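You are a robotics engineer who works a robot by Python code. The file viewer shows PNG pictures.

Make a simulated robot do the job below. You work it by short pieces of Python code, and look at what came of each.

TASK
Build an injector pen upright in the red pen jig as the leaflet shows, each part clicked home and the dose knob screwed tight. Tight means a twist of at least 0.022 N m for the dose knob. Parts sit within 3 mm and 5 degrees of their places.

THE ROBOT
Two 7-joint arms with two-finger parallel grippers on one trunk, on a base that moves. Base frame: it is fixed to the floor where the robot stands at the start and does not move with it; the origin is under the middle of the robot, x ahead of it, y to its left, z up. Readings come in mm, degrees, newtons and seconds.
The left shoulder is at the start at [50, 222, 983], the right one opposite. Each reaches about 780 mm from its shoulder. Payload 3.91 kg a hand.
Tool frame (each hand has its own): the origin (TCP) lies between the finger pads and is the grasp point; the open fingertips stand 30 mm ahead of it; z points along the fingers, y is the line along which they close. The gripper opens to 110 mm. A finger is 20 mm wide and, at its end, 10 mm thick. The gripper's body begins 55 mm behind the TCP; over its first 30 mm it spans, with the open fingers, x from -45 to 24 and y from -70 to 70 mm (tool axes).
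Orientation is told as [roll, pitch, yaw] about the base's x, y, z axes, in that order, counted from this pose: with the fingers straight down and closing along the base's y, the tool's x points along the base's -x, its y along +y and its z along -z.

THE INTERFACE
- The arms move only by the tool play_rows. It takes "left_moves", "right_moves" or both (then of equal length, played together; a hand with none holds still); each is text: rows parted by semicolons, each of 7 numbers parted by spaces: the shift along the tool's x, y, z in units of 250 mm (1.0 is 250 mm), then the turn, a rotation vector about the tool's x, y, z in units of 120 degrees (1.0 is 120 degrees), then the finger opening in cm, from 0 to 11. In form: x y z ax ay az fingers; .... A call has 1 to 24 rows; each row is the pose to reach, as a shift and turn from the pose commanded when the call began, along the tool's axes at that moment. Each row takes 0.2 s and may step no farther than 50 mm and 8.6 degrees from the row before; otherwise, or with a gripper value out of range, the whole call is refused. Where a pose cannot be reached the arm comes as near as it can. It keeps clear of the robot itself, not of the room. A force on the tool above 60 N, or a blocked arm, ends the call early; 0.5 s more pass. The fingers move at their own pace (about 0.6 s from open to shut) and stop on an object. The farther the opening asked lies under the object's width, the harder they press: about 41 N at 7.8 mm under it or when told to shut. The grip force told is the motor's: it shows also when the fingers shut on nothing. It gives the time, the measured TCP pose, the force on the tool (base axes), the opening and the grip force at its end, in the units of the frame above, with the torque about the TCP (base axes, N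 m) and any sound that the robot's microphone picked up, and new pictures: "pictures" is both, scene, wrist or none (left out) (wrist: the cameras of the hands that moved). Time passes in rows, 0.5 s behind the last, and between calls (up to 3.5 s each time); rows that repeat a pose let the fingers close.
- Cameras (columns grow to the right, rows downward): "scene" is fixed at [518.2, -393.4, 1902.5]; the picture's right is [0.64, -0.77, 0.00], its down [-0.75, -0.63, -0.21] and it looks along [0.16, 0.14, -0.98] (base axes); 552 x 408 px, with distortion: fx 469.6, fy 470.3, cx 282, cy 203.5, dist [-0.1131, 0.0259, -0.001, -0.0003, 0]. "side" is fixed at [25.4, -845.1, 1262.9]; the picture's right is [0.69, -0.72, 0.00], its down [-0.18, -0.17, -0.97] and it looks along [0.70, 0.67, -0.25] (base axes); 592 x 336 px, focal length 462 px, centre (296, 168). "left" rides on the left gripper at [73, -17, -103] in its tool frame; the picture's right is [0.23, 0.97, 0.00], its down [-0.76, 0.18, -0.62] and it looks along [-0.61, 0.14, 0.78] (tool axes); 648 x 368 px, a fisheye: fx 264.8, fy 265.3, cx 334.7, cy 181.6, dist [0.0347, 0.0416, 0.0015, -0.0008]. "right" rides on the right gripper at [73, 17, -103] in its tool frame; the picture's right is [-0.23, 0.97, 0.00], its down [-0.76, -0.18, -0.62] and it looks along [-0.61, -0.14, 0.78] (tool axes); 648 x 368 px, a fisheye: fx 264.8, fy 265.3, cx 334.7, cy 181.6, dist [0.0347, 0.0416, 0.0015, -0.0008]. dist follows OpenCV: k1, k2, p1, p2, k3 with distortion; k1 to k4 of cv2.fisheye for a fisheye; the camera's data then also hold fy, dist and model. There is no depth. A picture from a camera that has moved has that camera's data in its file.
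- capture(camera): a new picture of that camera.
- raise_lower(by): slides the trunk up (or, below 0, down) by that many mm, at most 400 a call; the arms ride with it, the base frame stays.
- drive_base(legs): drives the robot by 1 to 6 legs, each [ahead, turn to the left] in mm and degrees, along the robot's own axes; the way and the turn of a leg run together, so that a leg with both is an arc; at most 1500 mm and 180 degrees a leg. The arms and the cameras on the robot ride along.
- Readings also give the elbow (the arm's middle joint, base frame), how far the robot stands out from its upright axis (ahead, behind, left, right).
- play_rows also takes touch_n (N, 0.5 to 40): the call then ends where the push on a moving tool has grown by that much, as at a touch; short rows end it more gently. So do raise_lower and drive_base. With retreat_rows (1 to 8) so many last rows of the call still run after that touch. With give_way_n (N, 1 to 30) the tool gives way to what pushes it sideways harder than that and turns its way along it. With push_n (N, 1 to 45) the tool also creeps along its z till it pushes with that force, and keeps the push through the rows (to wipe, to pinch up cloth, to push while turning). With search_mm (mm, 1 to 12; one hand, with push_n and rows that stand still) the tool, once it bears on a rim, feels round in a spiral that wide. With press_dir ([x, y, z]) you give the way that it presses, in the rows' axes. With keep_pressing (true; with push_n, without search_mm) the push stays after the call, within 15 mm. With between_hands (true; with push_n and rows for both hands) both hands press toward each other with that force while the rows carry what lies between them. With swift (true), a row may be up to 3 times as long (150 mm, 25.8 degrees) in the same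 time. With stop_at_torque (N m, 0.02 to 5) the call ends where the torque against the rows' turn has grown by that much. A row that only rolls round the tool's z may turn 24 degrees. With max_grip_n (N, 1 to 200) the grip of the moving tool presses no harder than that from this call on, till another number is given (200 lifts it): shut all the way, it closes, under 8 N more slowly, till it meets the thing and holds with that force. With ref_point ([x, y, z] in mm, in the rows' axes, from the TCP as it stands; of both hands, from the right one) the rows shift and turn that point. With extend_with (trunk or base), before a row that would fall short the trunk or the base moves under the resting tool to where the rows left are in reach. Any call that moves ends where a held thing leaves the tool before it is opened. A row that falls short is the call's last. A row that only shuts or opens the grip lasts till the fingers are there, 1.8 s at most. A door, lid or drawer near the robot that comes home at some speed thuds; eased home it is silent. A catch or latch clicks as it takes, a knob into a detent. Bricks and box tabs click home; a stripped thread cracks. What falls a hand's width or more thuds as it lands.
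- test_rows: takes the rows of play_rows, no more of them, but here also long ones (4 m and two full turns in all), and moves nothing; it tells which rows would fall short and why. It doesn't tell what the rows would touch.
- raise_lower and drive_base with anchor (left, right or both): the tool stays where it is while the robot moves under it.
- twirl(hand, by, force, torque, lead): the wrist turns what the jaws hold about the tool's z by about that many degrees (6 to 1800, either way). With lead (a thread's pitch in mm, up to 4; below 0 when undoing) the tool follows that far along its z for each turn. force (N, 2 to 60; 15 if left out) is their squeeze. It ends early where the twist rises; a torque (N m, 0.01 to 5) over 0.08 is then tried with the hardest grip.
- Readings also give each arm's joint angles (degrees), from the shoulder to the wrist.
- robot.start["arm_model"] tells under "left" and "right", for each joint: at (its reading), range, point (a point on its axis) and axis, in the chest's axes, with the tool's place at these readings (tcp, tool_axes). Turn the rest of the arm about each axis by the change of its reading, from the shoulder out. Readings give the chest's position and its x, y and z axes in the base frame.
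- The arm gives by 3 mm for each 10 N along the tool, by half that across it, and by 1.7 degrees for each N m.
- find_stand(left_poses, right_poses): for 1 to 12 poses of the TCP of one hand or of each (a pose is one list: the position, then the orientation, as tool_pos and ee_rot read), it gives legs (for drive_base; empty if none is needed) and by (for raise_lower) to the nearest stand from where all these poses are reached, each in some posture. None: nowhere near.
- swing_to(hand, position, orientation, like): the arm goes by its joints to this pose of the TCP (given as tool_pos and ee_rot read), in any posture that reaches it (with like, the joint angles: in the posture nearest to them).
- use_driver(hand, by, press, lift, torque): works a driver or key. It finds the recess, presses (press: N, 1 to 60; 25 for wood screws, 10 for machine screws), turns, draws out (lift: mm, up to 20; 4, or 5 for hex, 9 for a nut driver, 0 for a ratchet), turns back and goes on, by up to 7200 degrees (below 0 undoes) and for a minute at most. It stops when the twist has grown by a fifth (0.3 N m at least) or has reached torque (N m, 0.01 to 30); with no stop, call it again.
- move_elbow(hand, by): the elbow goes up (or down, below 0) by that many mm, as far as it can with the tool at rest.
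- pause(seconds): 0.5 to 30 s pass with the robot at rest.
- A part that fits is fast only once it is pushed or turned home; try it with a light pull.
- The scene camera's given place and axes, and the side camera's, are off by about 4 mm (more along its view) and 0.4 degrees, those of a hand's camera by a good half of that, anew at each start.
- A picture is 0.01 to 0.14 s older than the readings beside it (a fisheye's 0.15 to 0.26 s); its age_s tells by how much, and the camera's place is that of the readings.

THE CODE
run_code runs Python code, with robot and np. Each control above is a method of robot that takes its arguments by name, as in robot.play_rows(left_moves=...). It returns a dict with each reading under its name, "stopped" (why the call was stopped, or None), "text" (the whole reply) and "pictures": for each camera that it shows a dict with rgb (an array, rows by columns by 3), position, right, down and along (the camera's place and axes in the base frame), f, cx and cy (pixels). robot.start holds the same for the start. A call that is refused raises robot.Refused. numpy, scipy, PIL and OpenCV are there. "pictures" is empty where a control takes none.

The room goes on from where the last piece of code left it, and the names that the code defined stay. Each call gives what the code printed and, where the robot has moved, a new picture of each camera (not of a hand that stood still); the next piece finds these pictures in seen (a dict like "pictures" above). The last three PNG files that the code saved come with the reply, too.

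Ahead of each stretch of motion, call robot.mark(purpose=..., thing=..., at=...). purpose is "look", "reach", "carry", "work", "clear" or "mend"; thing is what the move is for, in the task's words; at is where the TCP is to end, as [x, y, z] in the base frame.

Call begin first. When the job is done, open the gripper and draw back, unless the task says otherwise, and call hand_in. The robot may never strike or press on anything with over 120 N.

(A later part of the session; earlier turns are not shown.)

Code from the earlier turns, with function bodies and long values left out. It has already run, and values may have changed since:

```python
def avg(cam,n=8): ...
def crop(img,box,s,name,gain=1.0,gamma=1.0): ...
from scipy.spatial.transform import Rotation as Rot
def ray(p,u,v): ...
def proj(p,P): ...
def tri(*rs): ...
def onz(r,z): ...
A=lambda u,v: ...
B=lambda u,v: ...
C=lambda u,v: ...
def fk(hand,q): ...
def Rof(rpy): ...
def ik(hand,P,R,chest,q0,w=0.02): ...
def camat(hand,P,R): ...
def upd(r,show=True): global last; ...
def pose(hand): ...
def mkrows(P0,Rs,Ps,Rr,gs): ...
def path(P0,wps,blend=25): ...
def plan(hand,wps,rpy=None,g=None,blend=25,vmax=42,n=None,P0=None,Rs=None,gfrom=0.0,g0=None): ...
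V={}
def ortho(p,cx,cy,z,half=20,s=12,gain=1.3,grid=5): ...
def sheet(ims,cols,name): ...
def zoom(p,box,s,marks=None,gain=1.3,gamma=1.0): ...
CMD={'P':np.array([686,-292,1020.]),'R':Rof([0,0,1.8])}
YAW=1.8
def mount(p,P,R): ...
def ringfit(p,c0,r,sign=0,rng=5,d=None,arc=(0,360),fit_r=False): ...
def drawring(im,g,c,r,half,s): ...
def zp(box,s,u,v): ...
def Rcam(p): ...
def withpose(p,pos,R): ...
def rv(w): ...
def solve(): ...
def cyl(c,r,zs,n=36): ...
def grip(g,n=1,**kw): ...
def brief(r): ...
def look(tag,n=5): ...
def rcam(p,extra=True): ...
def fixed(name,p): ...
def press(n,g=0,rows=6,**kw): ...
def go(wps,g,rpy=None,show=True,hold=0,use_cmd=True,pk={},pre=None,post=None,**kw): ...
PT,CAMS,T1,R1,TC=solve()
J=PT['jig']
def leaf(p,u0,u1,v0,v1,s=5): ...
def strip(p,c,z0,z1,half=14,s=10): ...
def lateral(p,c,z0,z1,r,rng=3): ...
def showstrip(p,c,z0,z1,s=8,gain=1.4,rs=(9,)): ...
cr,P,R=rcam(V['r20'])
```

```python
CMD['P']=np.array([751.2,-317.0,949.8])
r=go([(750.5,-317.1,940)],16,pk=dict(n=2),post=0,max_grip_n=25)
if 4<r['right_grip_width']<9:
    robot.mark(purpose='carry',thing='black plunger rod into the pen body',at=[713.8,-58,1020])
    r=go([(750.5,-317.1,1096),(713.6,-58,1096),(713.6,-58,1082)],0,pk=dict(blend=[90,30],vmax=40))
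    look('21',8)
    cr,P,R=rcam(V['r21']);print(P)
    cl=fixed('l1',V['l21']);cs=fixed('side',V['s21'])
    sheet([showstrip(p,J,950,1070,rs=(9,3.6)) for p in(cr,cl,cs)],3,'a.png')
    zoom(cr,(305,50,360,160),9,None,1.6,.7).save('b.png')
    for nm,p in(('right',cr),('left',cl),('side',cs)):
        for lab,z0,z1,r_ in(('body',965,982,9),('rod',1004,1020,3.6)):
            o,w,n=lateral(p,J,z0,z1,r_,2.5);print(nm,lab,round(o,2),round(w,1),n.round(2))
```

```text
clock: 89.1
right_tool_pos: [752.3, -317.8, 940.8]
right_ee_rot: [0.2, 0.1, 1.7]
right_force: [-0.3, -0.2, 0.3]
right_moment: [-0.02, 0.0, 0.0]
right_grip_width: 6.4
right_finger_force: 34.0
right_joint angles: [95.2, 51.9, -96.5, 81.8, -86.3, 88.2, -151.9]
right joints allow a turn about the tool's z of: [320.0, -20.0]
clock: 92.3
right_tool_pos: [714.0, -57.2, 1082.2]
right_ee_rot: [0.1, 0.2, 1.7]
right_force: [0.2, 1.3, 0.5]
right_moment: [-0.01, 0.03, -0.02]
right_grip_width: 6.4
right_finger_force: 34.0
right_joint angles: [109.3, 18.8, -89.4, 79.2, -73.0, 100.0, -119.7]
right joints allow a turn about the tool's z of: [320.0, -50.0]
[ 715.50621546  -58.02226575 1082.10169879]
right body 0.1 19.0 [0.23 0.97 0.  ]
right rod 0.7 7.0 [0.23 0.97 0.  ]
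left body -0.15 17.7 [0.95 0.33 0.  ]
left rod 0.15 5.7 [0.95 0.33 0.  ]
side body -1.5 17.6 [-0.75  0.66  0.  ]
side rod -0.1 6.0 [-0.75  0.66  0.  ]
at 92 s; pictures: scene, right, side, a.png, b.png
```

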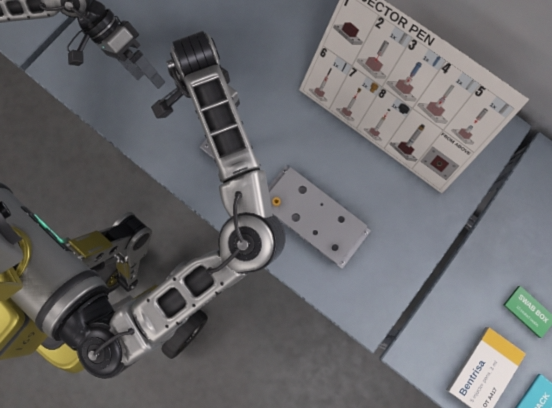

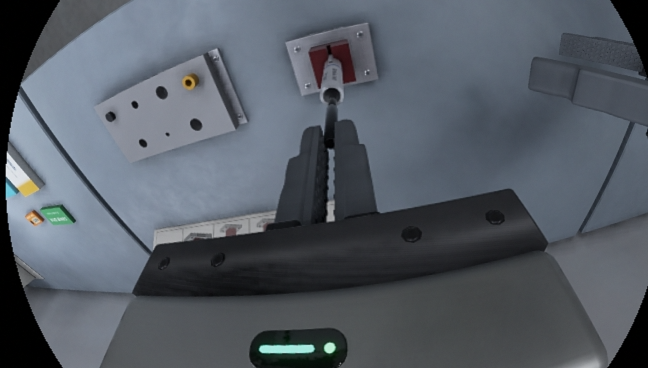

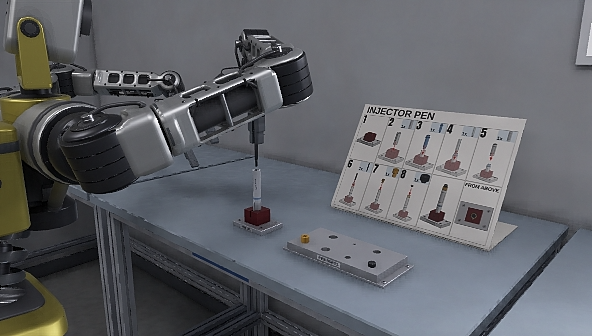

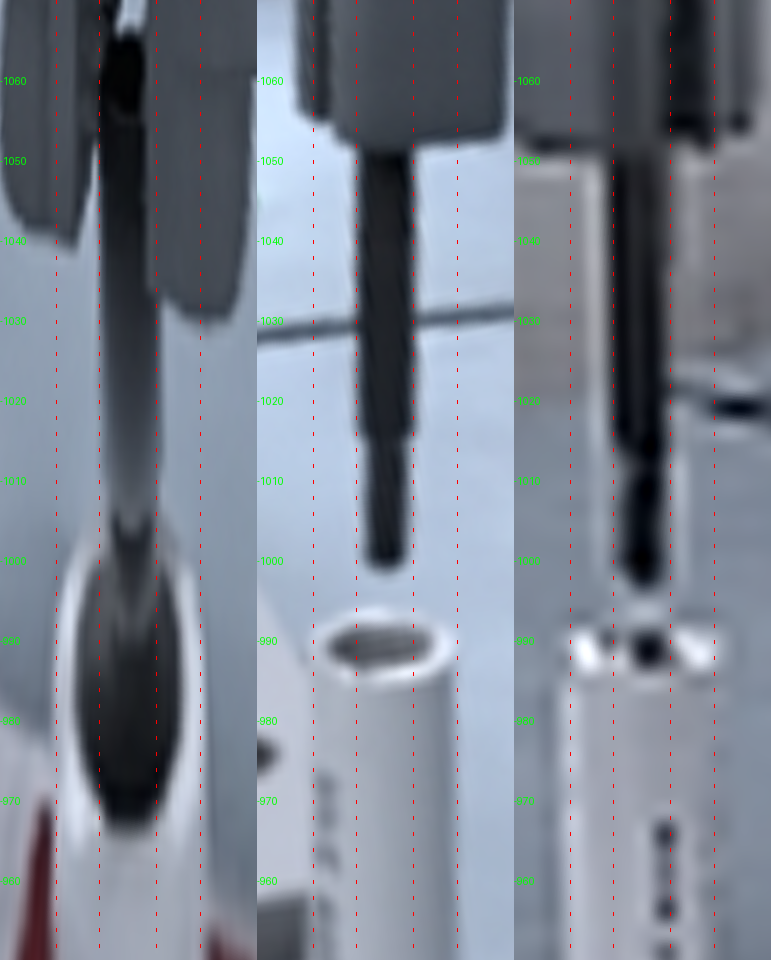

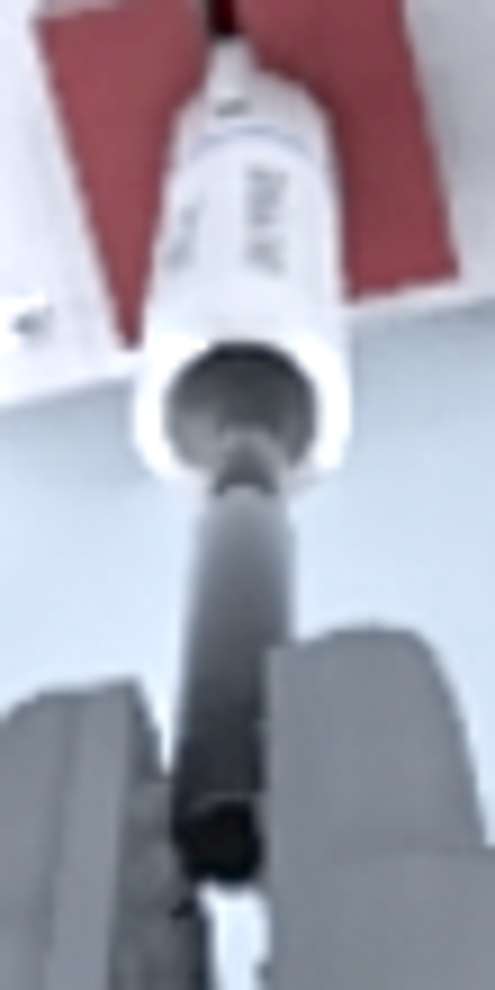

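```python
r=go([(713.1,-58.4,1076),(713.1,-58.4,1017)],0,pk=dict(n=16,blend=3),touch_n=4)
look('22',6)
cr,P,R=rcam(V['r22']);cl=fixed('l1',V['l22']);cs=fixed('side',V['s22'])
sheet([showstrip(p,J,950,1050,rs=(9,3.6)) for p in(cr,cl,cs)],3,'a.png')
```

```text
clock: 96.3
right_tool_pos: [714.8, -59.5, 1019.7]
right_ee_rot: [0.2, 0.1, 1.7]
right_force: [0.5, -0.3, 2.0]
right_moment: [-0.04, -0.06, -0.03]
right_grip_width: 6.4
right_finger_force: 34.0
right_joint angles: [103.4, 20.8, -92.0, 84.5, -77.6, 93.9, -117.7]
right joints allow a turn about the tool's z of: [310.0, -50.0]
stopped in row 16 (right hand): the force on the tool changed by as much as was asked; the commanded pose now lies on the row's line, as far along as the tool got
at 96 s; pictures: scene, right, side, a.png
```

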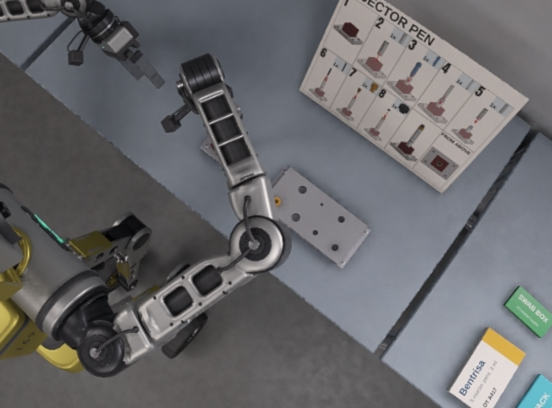

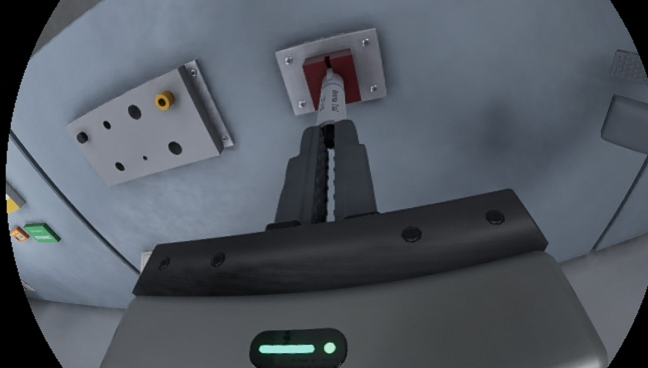

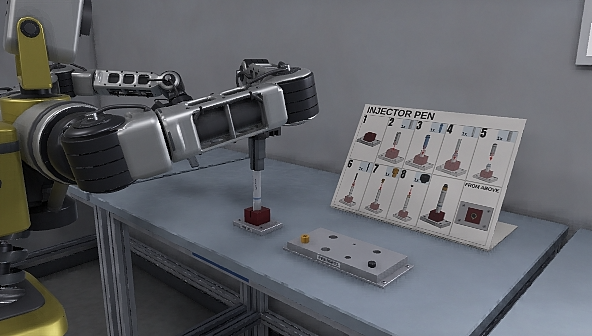

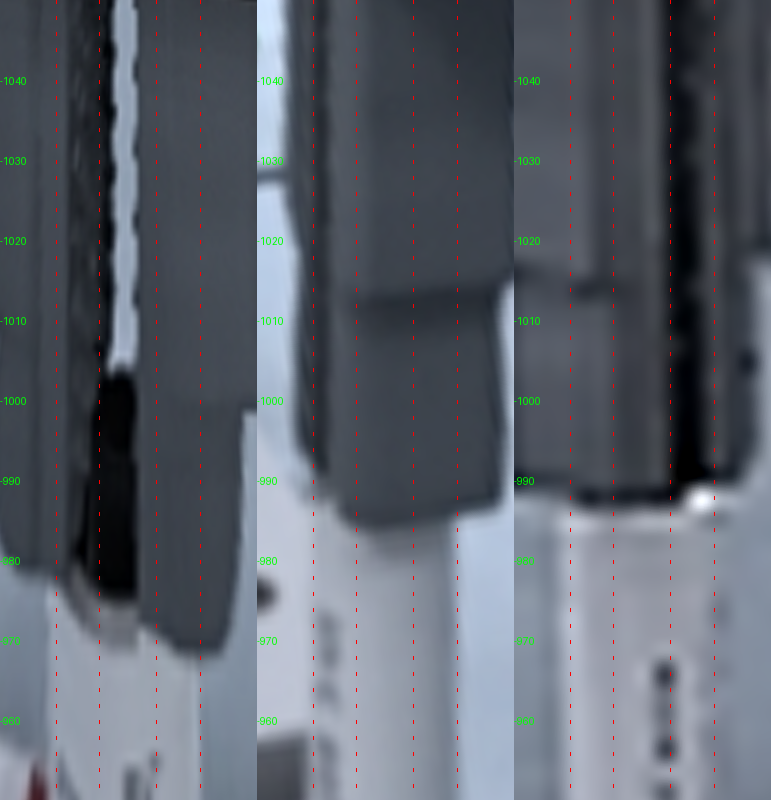

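```python
CMD['P'][2]=1019.2
r=grip(26)
look('23',6)
cr,P,R=rcam(V['r23']);cl=fixed('l1',V['l23']);cs=fixed('side',V['s23'])
sheet([showstrip(p,J,950,1030,rs=(9,3.6)) for p in(cr,cl,cs)],3,'a.png')
zoom(cr,(300,100,365,165),12,None,1.8,.6).save('b.png')
```

```text
clock: 96.9
right_tool_pos: [714.8, -59.4, 1019.6]
right_ee_rot: [0.2, 0.1, 1.7]
right_force: [0.2, 0.1, -0.2]
right_mean force: [-0.36, 0.29, 0.43]
right_moment: [-0.01, -0.02, 0.01]
right_grip_width: 25.5
right_finger_force: 0.0
right_joint angles: [103.4, 20.7, -92.1, 84.5, -77.6, 93.9, -117.7]
right joints allow a turn about the tool's z of: [310.0, -50.0]
at 97 s; pictures: scene, right, side, a.png, b.png
```

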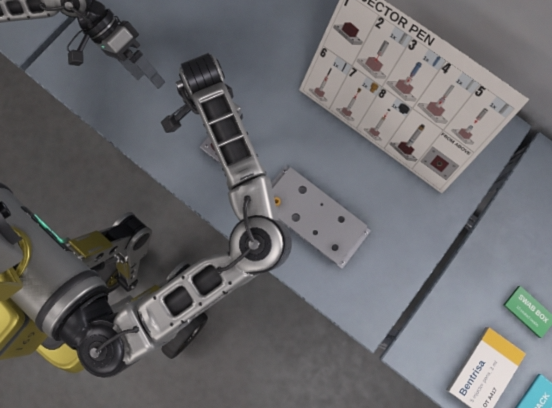

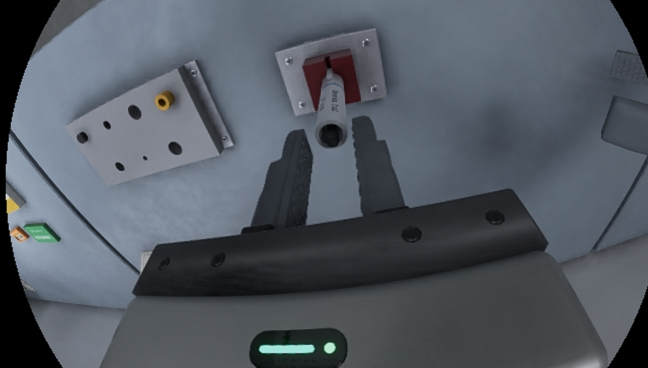

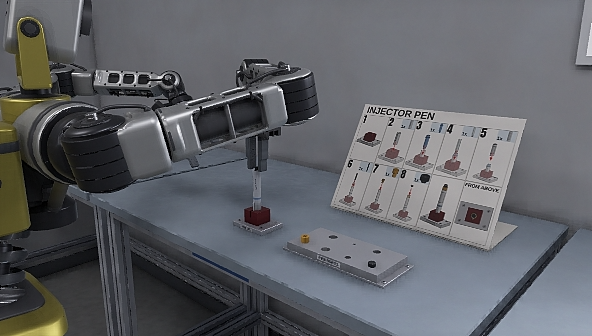

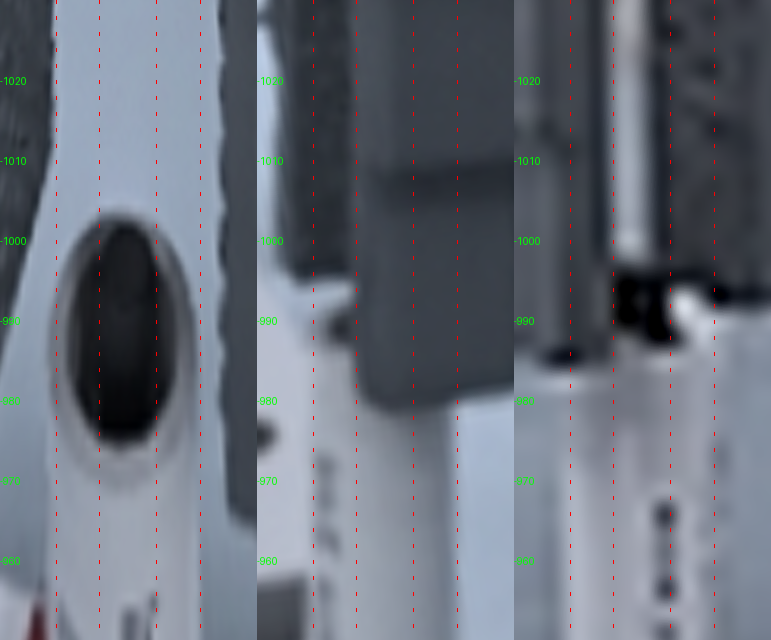

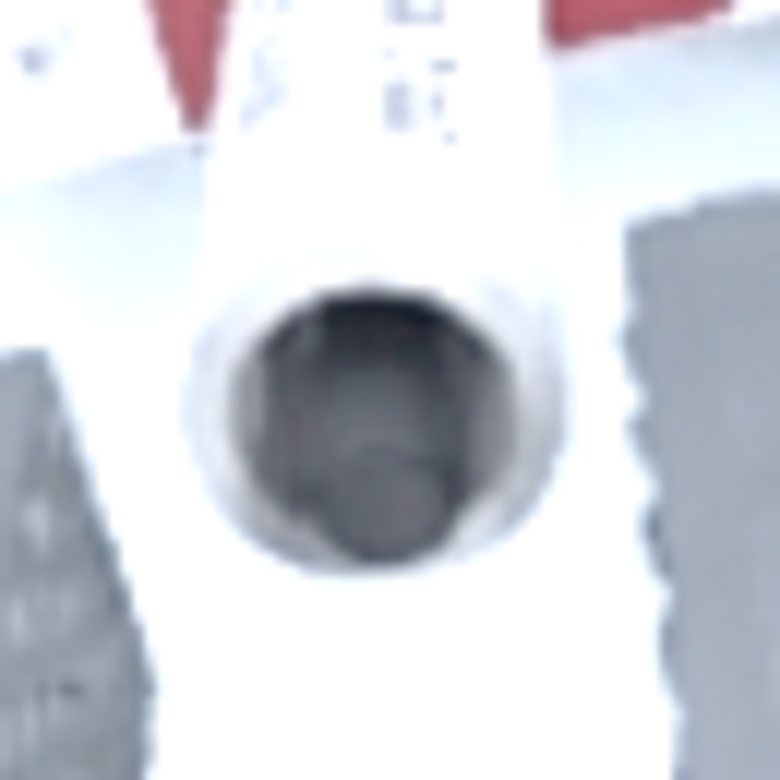

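```python
robot.mark(purpose='work',thing='press the black plunger rod home',at=[713.1,-58.4,1025])
r=go([(713.1,-58.4,1032)],26,pk=dict(n=2),post=0,max_grip_n=15)
r=go([(713.1,-58.4,1014)],0,pk=dict(n=9),touch_n=15)
look('24',6)
cr,P,R=rcam(V['r24']);cl=fixed('l1',V['l24']);cs=fixed('side',V['s24'])
sheet([showstrip(p,J,950,1030,rs=(9,3.6)) for p in(cr,cl,cs)],3,'a.png')
```

```text
clock: 99.5
right_tool_pos: [714.3, -58.2, 1032.3]
right_ee_rot: [0.2, 0.1, 1.7]
right_force: [-0.3, 0.9, 0.3]
right_moment: [-0.01, 0.05, 0.01]
right_grip_width: 0.2
right_finger_force: 13.1
right_joint angles: [104.5, 20.5, -91.3, 83.7, -76.8, 95.2, -118.0]
right joints allow a turn about the tool's z of: [310.0, -50.0]
clock: 101.6
right_tool_pos: [715.1, -59.8, 1027.5]
right_ee_rot: [0.3, 0.1, 1.7]
right_force: [-0.1, 0.1, 2.0]
right_moment: [0.0, 0.01, 0.0]
right_grip_width: 0.2
right_finger_force: 13.2
right_joint angles: [103.9, 20.7, -91.4, 83.8, -77.3, 94.8, -118.1]
right joints allow a turn about the tool's z of: [310.0, -50.0]
stopped in row 8 (right hand): the force on the tool changed by as much as was asked; the commanded pose now lies on the row's line, as far along as the tool got
at 102 s; pictures: scene, right, side, a.png
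```

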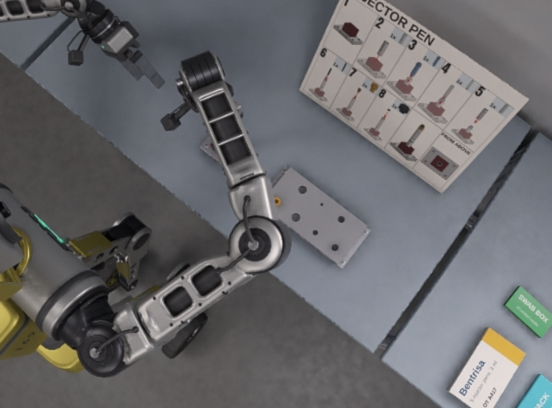

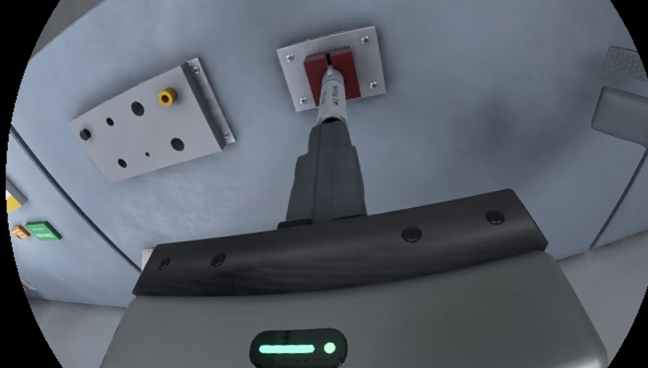

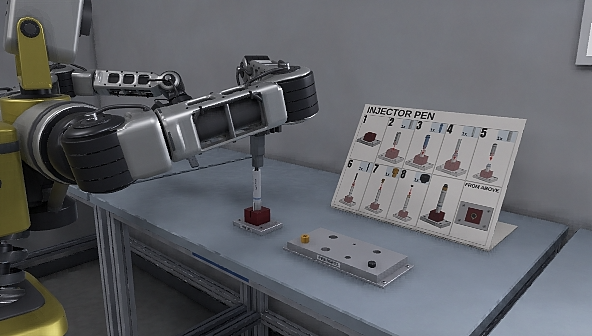

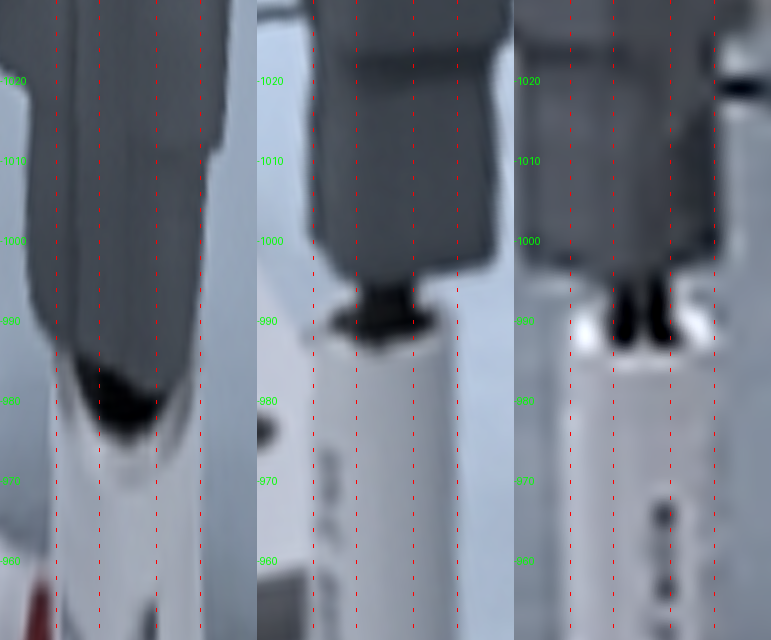

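```python
CMD['P']=np.array([713.6,-58.8,1026.6])
robot.mark(purpose='reach',thing='yellow dose knob',at=[689,-236.5,903])
r=go([(713.6,-58.8,1050),(688.4,-236.5,1030),(688.4,-236.5,905)],32,pk=dict(blend=[16,70],vmax=36))
look('25',6)
cr,P,R=rcam(V['r25']);print(P)
c,rr,q=ringfit(cr,PT['knob'],4.55,1,rng=2,fit_r=True);print(c,rr,R.T@(c-P))
cl=fixed('l1',V['l25']);cs=fixed('side',V['s25'])
sheet([zoom(cr,(295,105,370,175),9,np.concatenate([cyl(c,9,[c[2],869.5],16)]),1.4,.8)],1,'a.png')
sheet([showstrip(p,J,885,1010,rs=(9,3.6)) for p in(cl,cs)],2,'b.png')
```

```text
clock: 104.4
right_tool_pos: [688.7, -237.1, 905.2]
right_ee_rot: [0.3, 0.1, 1.7]
right_force: [-0.7, 0.9, 0.6]
right_moment: [0.0, 0.03, 0.0]
right_grip_width: 32.1
right_finger_force: 0.0
right_joint angles: [91.9, 52.3, -97.1, 102.7, -89.9, 84.3, -131.3]
right joints allow a turn about the tool's z of: [300.0, -40.0]
[ 689.8408337  -236.70469337  904.55932473]
[ 688.76558009 -236.58045277  883.30523549] 4.68800860553023 [ 1.04545404  0.07965934 21.2557897 ]
at 104 s; pictures: scene, right, side, a.png, b.png
```

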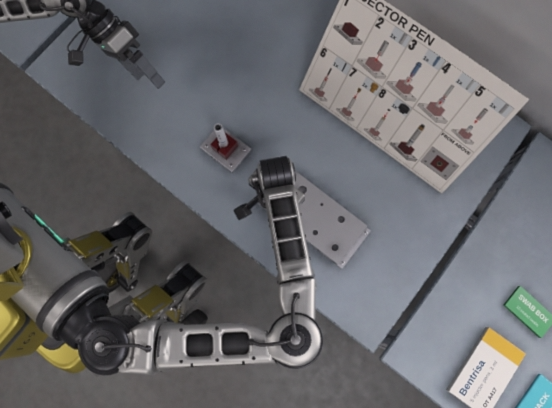

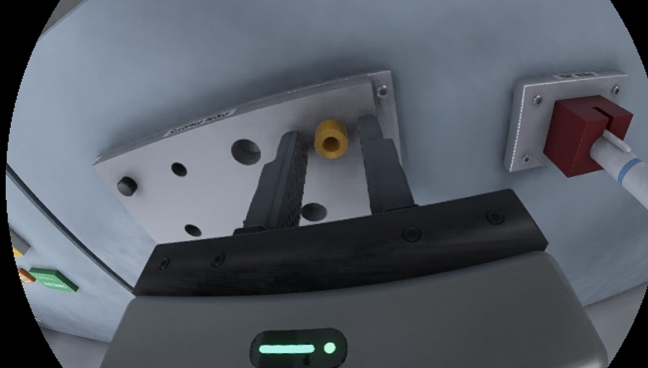

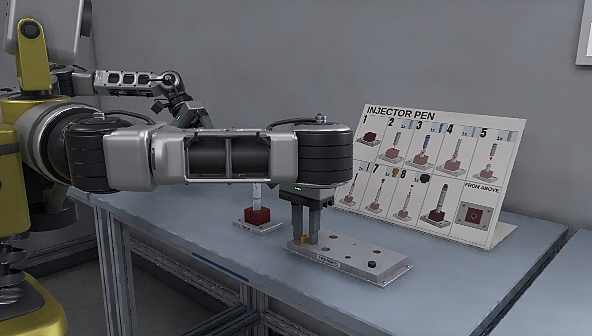

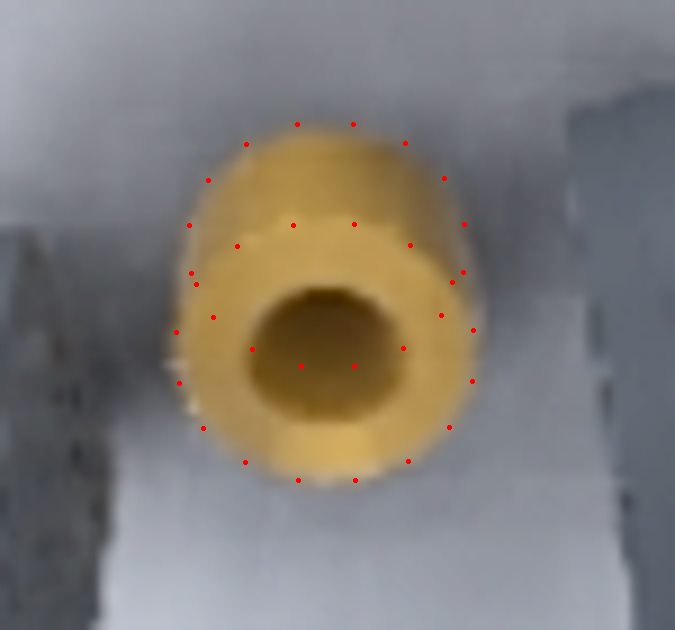

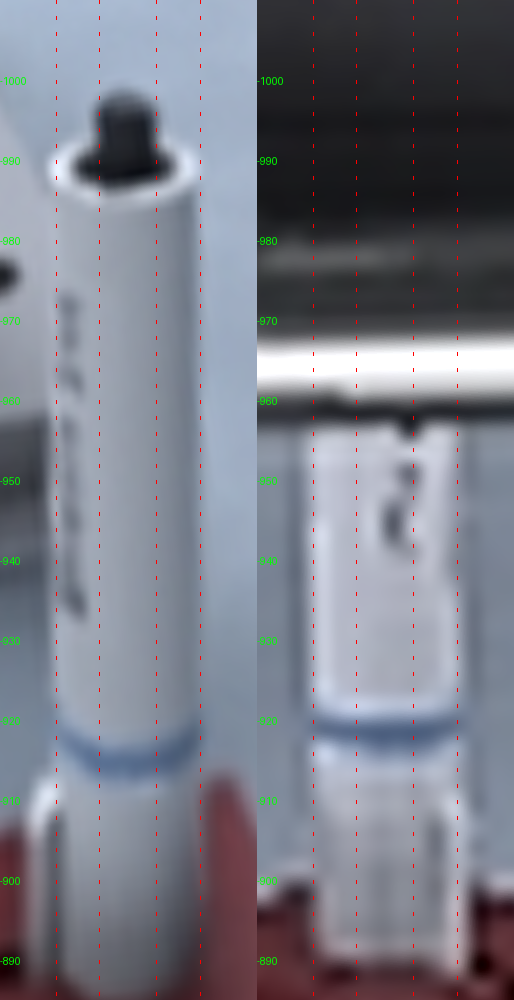

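```python
CMD['R']=Rof((0.2,0.1,1.75))
r=go([(687.5,-236.5,902.9)],26,pk=dict(n=2),post=0,max_grip_n=20)
V['r26']=avg('right',4);cr,P,R=rcam(V['r26'])
c,rr,q=ringfit(cr,PT['knob'],4.55,1,rng=2,fit_r=True);print(c,rr,R.T@(c-P))
if 15<r['right_grip_width']<20:
    robot.mark(purpose='carry',thing='yellow dose knob onto the pen body',at=[713.3,-58.5,1033])
    r=go([(687.5,-236.5,1064),(712.8,-58.5,1064),(712.8,-58.5,1050)],0,pk=dict(blend=[85,30],vmax=36))
    look('27',8)
    cr,P,R=rcam(V['r27']);print(P)
    cl=fixed('l1',V['l27']);cs=fixed('side',V['s27'])
    sheet([showstrip(p,J,950,1050,rs=(9,3.6)) for p in(cr,cl,cs)],3,'a.png')
    sheet([zoom(cr,(305,70,360,165),9,None,1.5,.7),zoom(cl,(140,45,215,100),10,None,1.3)],2,'b.png')
```

```text
clock: 105.5
right_tool_pos: [688.6, -236.8, 903.5]
right_ee_rot: [-0.1, -0.3, 1.7]
right_force: [-0.6, -0.2, 0.0]
right_moment: [0.0, 0.0, 0.02]
right_grip_width: 17.7
right_finger_force: 19.0
right_joint angles: [91.7, 52.4, -97.2, 103.1, -90.5, 84.0, -131.0]
right joints allow a turn about the tool's z of: [300.0, -40.0]
[ 691.15218362 -237.13821644  883.30523549] 4.764682041190827 [-1.21698112 -0.48367618 20.36639592]
clock: 108.3
right_tool_pos: [713.1, -57.7, 1048.0]
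right_ee_rot: [-0.1, -0.3, 1.7]
right_force: [0.5, 0.1, -0.4]
right_moment: [0.04, 0.0, 0.02]
right_grip_width: 17.7
right_finger_force: 19.1
right_joint angles: [105.7, 20.2, -90.2, 83.2, -76.1, 96.8, -117.8]
right joints allow a turn about the tool's z of: [310.0, -50.0]
[ 713.46211032  -57.29872167 1048.40249037]
at 108 s; pictures: scene, right, side, a.png, b.png
```

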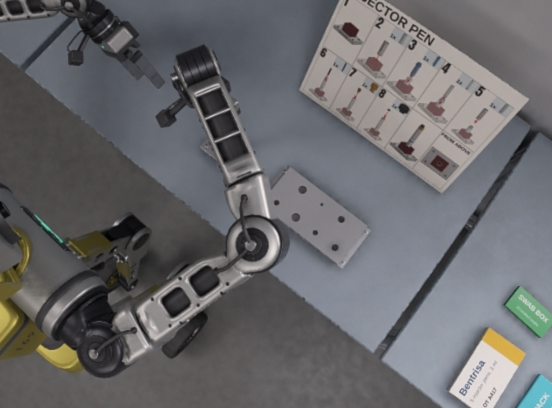

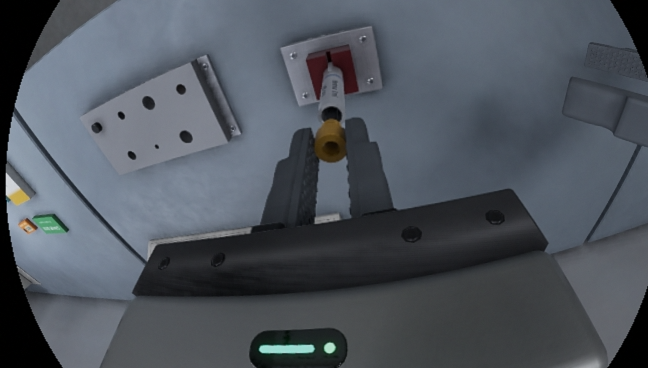

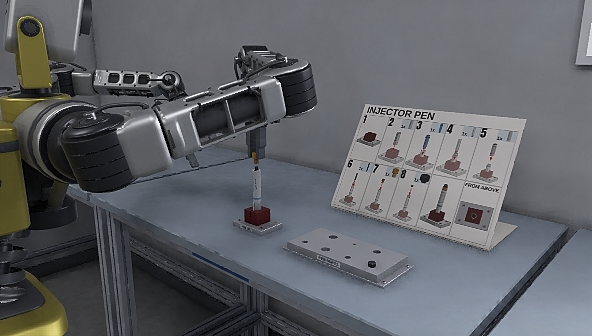

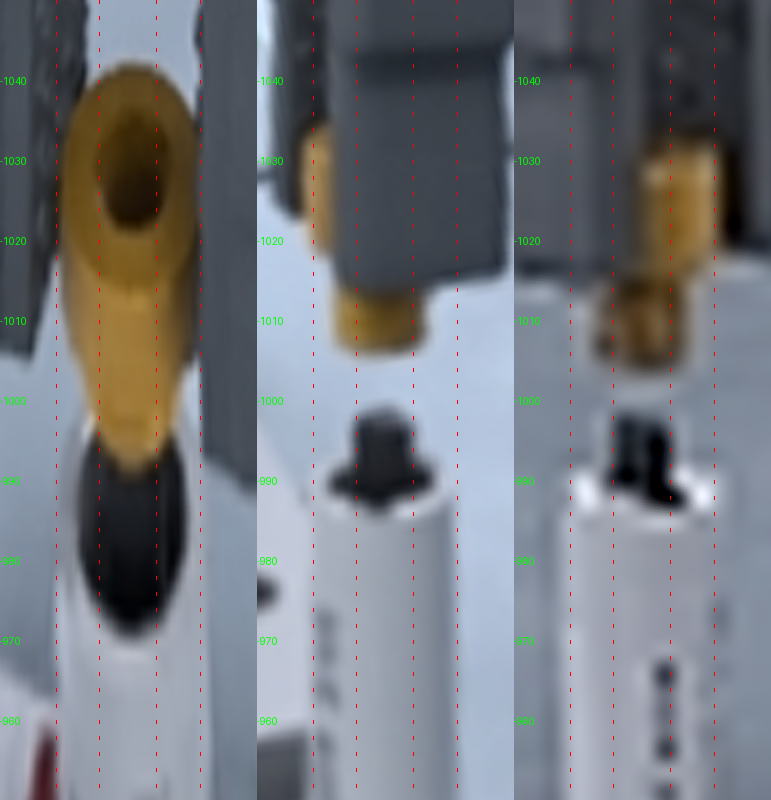

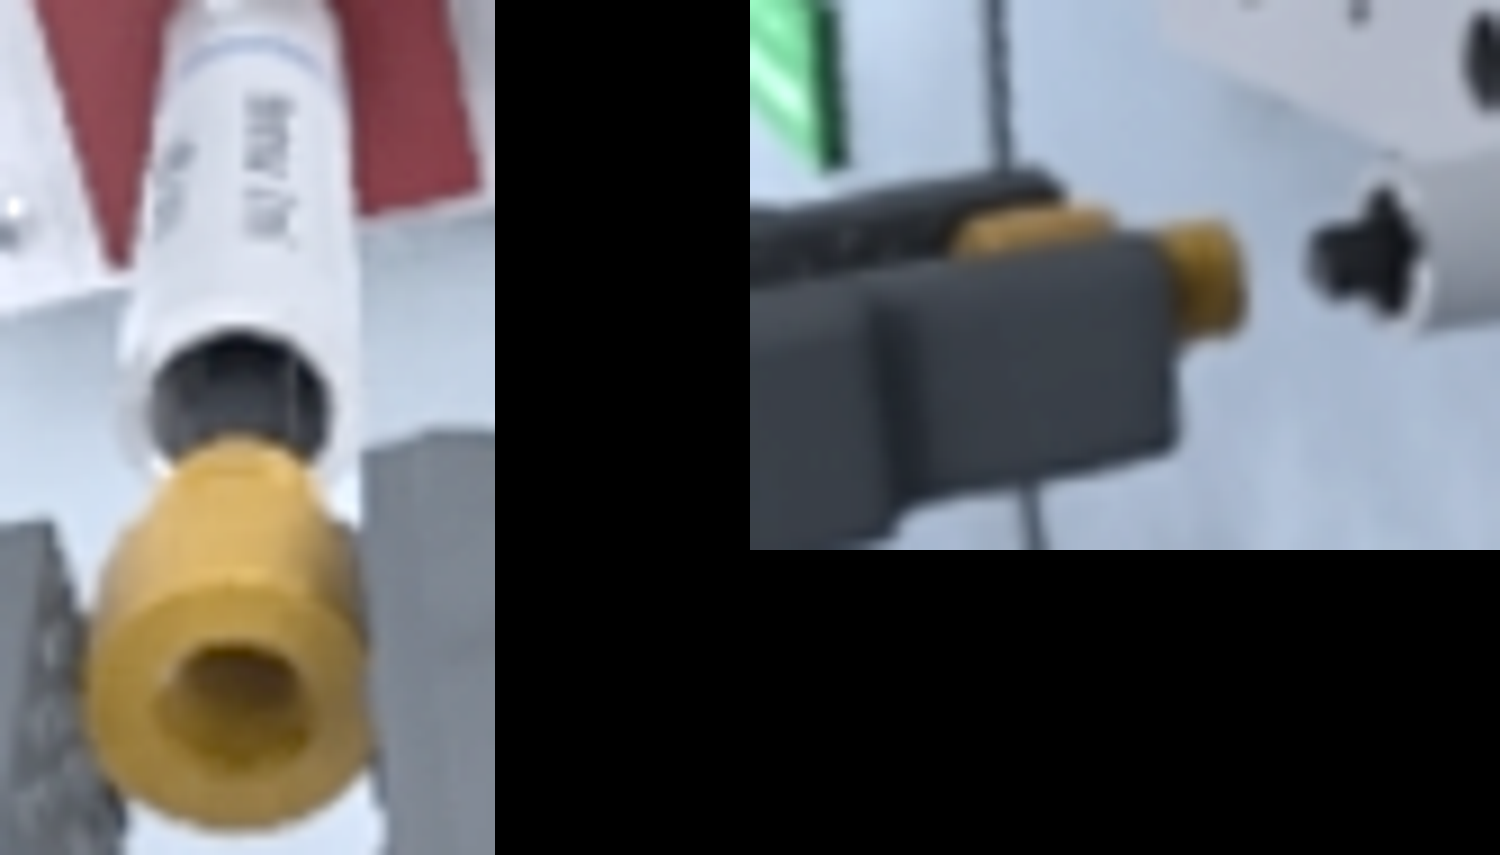

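```python
CMD['P'][2]=1048.6
r=go([(712.8,-58.5,1021)],0,pk=dict(n=14),touch_n=3)
look('28',6)
cr,P,R=rcam(V['r28']);print(P)
cl=fixed('l1',V['l28']);cs=fixed('side',V['s28'])
sheet([showstrip(p,J,950,1040,rs=(9,6)) for p in(cr,cl,cs)],3,'a.png')
```

```text
clock: 111.2
right_tool_pos: [713.2, -58.9, 1029.6]
right_ee_rot: [-0.1, -0.3, 1.7]
right_force: [-0.4, 0.4, 1.2]
right_moment: [-0.01, 0.02, 0.0]
right_grip_width: 17.7
right_finger_force: 18.8
right_joint angles: [103.8, 20.7, -91.1, 84.5, -77.7, 95.0, -117.3]
right joints allow a turn about the tool's z of: [310.0, -50.0]
stopped in row 12 (right hand): the force on the tool changed by as much as was asked; the commanded pose now lies on the row's line, as far along as the tool got
[ 714.05723985  -58.48403796 1029.24685762]
at 111 s; pictures: scene, right, side, a.png
```

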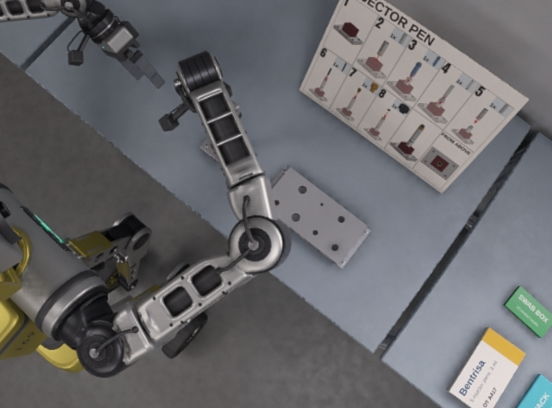

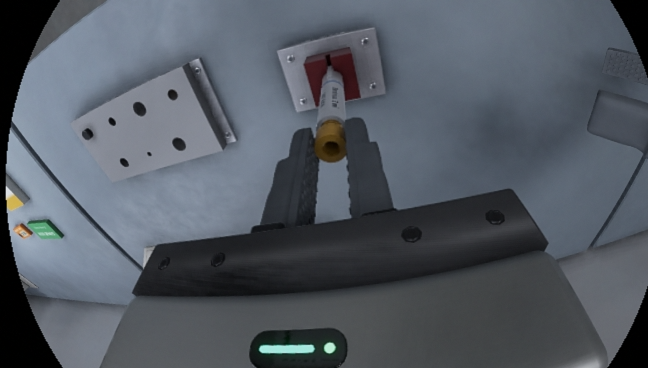

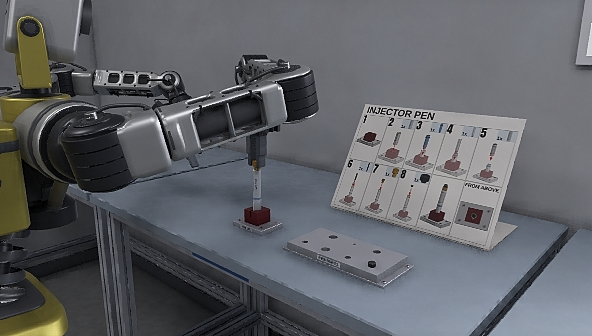

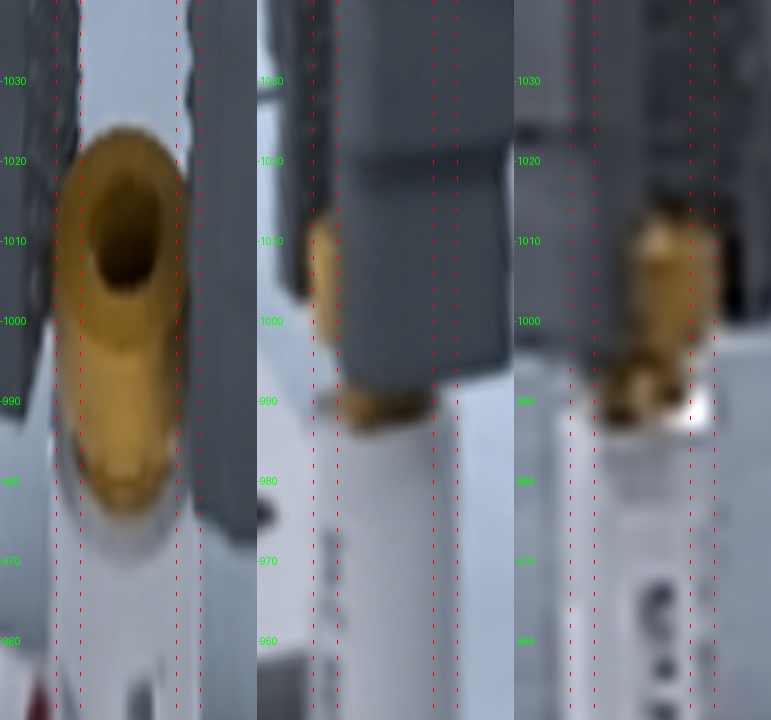

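```python
robot.mark(purpose='work',thing='screw the yellow dose knob tight',at=[713.3,-58.6,1021.5])
r=upd(robot.twirl(hand='right',by=360,force=10,torque=0.035,lead=2))
look('29',6)
cr,P,R=rcam(V['r29']);print(P)
cl=fixed('l1',V['l29']);cs=fixed('side',V['s29'])
sheet([showstrip(p,J,900,1030,rs=(9,6)) for p in(cr,cl,cs)],3,'a.png')
```

```text
clock: 127.5
right_tool_pos: [713.4, -58.9, 1026.2]
right_ee_rot: [0.4, 0.1, -178.5]
right_force: [-0.1, 0.1, 0.2]
right_mean force: [0.2, -0.03, -0.01]
right_moment: [0.02, -0.02, -0.01]
right_grip_width: 29.2
right_finger_force: 0.1
right_joint angles: [105.6, 20.5, -94.2, 84.5, -75.8, 93.0, 62.3]
fingers rolled: 360.0
strokes: 3
[ 715.09375956  -58.47235245 1026.78886702]
at 128 s; pictures: scene, right, side, a.png
```

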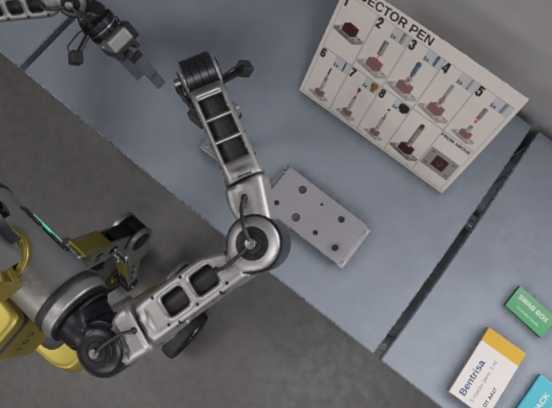

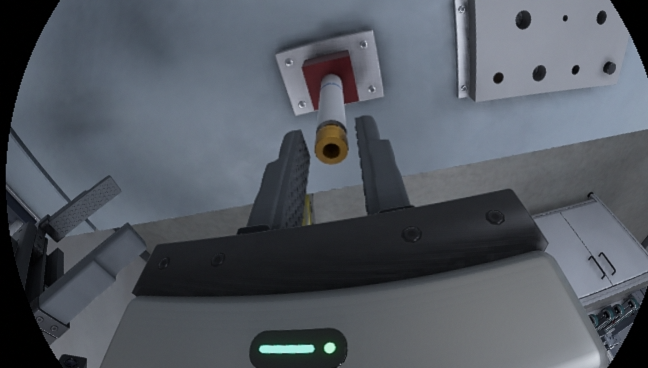

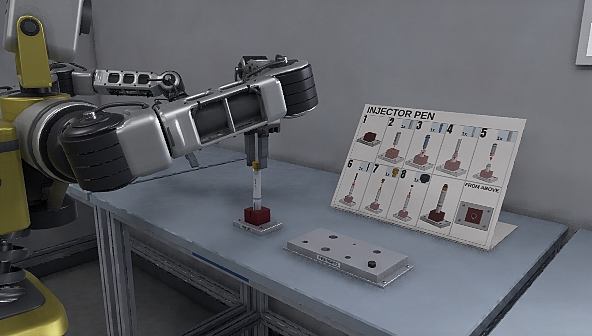

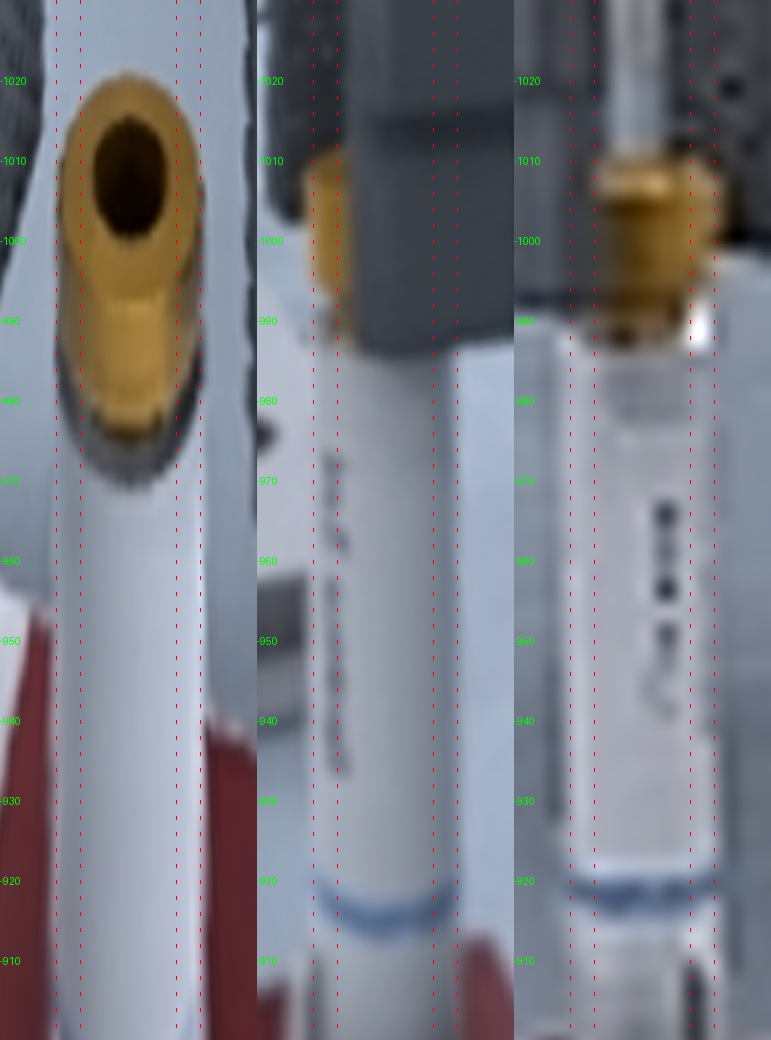

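```python
r=upd(robot.twirl(hand='right',by=900,force=10,torque=0.035,lead=2.3))
look('30',6)
cr,P,R=rcam(V['r30']);print(P)
cl=fixed('l1',V['l30']);cs=fixed('side',V['s30'])
sheet([showstrip(p,J,900,1030,rs=(9,6)) for p in(cr,cl,cs)],3,'a.png')
```

```text
clock: 176.7
right_tool_pos: [714.7, -58.5, 1022.2]
right_ee_rot: [0.5, -0.8, -134.0]
right_force: [0.2, 0.0, -0.9]
right_mean force: [0.04, -0.01, -0.19]
right_moment: [0.02, -0.01, 0.01]
right_grip_width: 29.0
right_finger_force: 0.0
right_joint angles: [96.3, 19.8, -82.1, 84.0, -85.2, 101.5, 19.1]
fingers rolled: 716.0
strokes: 7
stopped: the twist at the wrist rose to the torque asked for
[ 715.45010574  -58.75577256 1022.00412493]
at 177 s; pictures: scene, right, side, a.png
```

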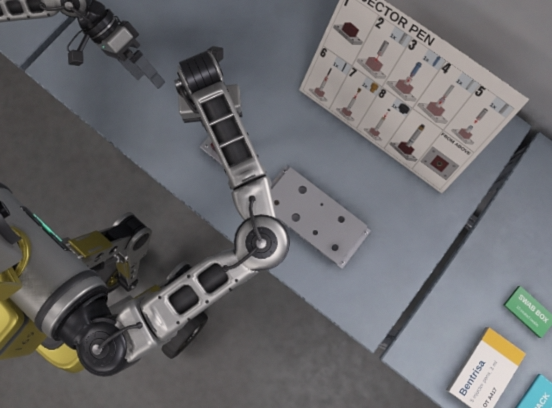

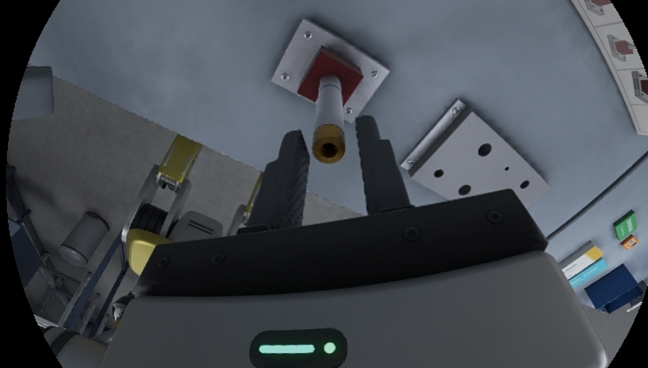

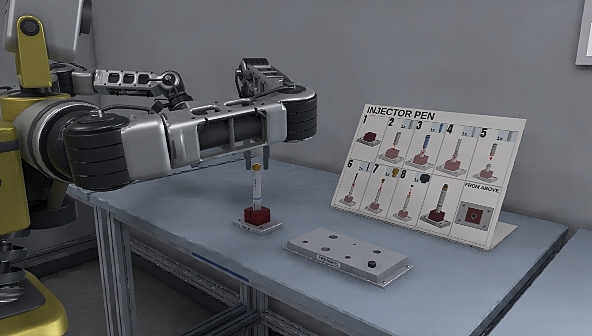

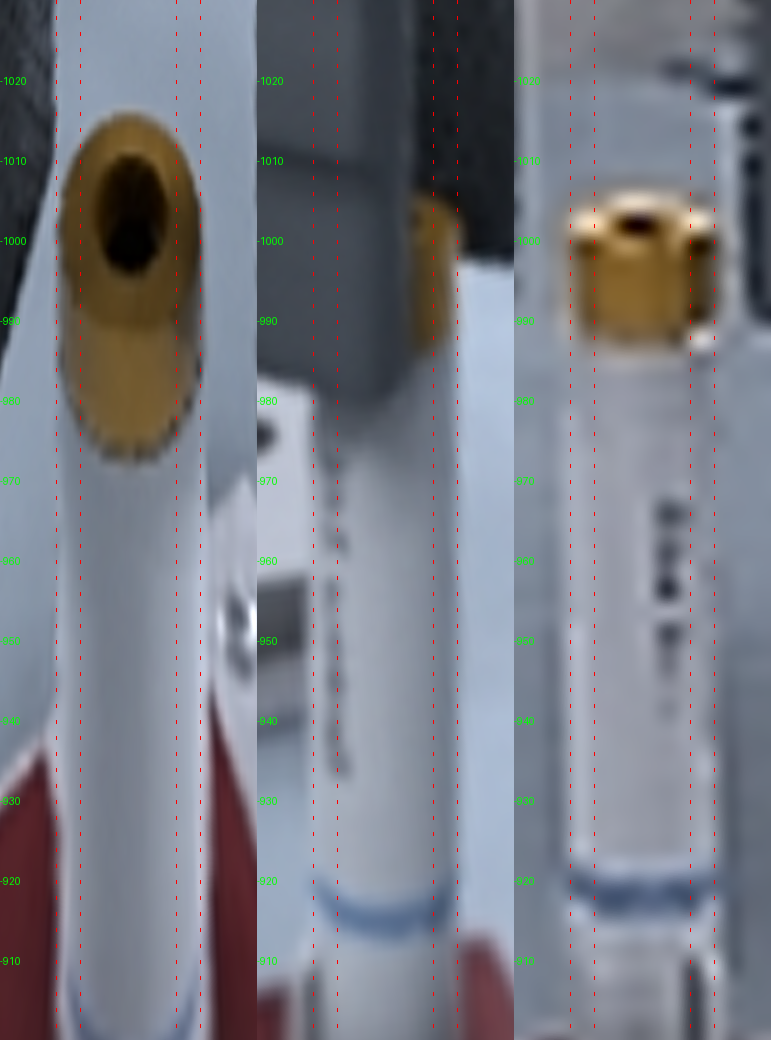

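```python
sheet([zoom(cr,(305,105,355,170),12,None,1.8,.7),zoom(cs,(245,155,270,185),26,None,1.3)],2,'b.png')
P0,Rs=np.array([714.3,-58.6,1022.1]),Rot.from_matrix([pose('right')[1],R]).mean().as_matrix()
CMD['P'],CMD['R']=P0,Rs
robot.mark(purpose='reach',thing='black push button',at=[694,-402.3,901])
r=go([(714.3,-58.6,1062),(693.5,-402.3,1010),(693.5,-402.3,916)],28,pk=dict(blend=[30,80],n=22))
look('31',6)
cr,P,R=rcam(V['r31']);print(P)
c,rr,q=ringfit(cr,PT['button'],7,0,rng=3,fit_r=True,arc=(-100,100));print(c,rr,R.T@(c-P))
zoom(cr,(295,90,370,160),10,np.concatenate([cyl(c,rr,[c[2],869.5],16)]),1.6,.7).save('a.png')
cl=fixed('l1',V['l31']);cs=fixed('side',V['s31'])
sheet([showstrip(p,J,885,1020,rs=(9,)) for p in(cl,cs)],2,'c.png')
```

```text
clock: 181.6
right_tool_pos: [692.6, -402.9, 915.1]
right_ee_rot: [-0.1, -0.1, 1.5]
right_force: [-0.2, -1.0, -0.1]
right_moment: [-0.01, 0.0, 0.0]
right_grip_width: 28.7
right_finger_force: 0.0
right_joint angles: [84.9, 69.1, -87.1, 91.3, -91.9, 88.2, -159.3]
right joints allow a turn about the tool's z of: [330.0, -10.0]
[ 693.41520215 -402.53177721  915.74529598]
[ 695.64615869 -402.415492    876.98432113] 6.698378052463871 [-2.17491148  0.09128677 38.7642269 ]
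at 182 s; pictures: scene, right, side, b.png, a.png, c.png
```

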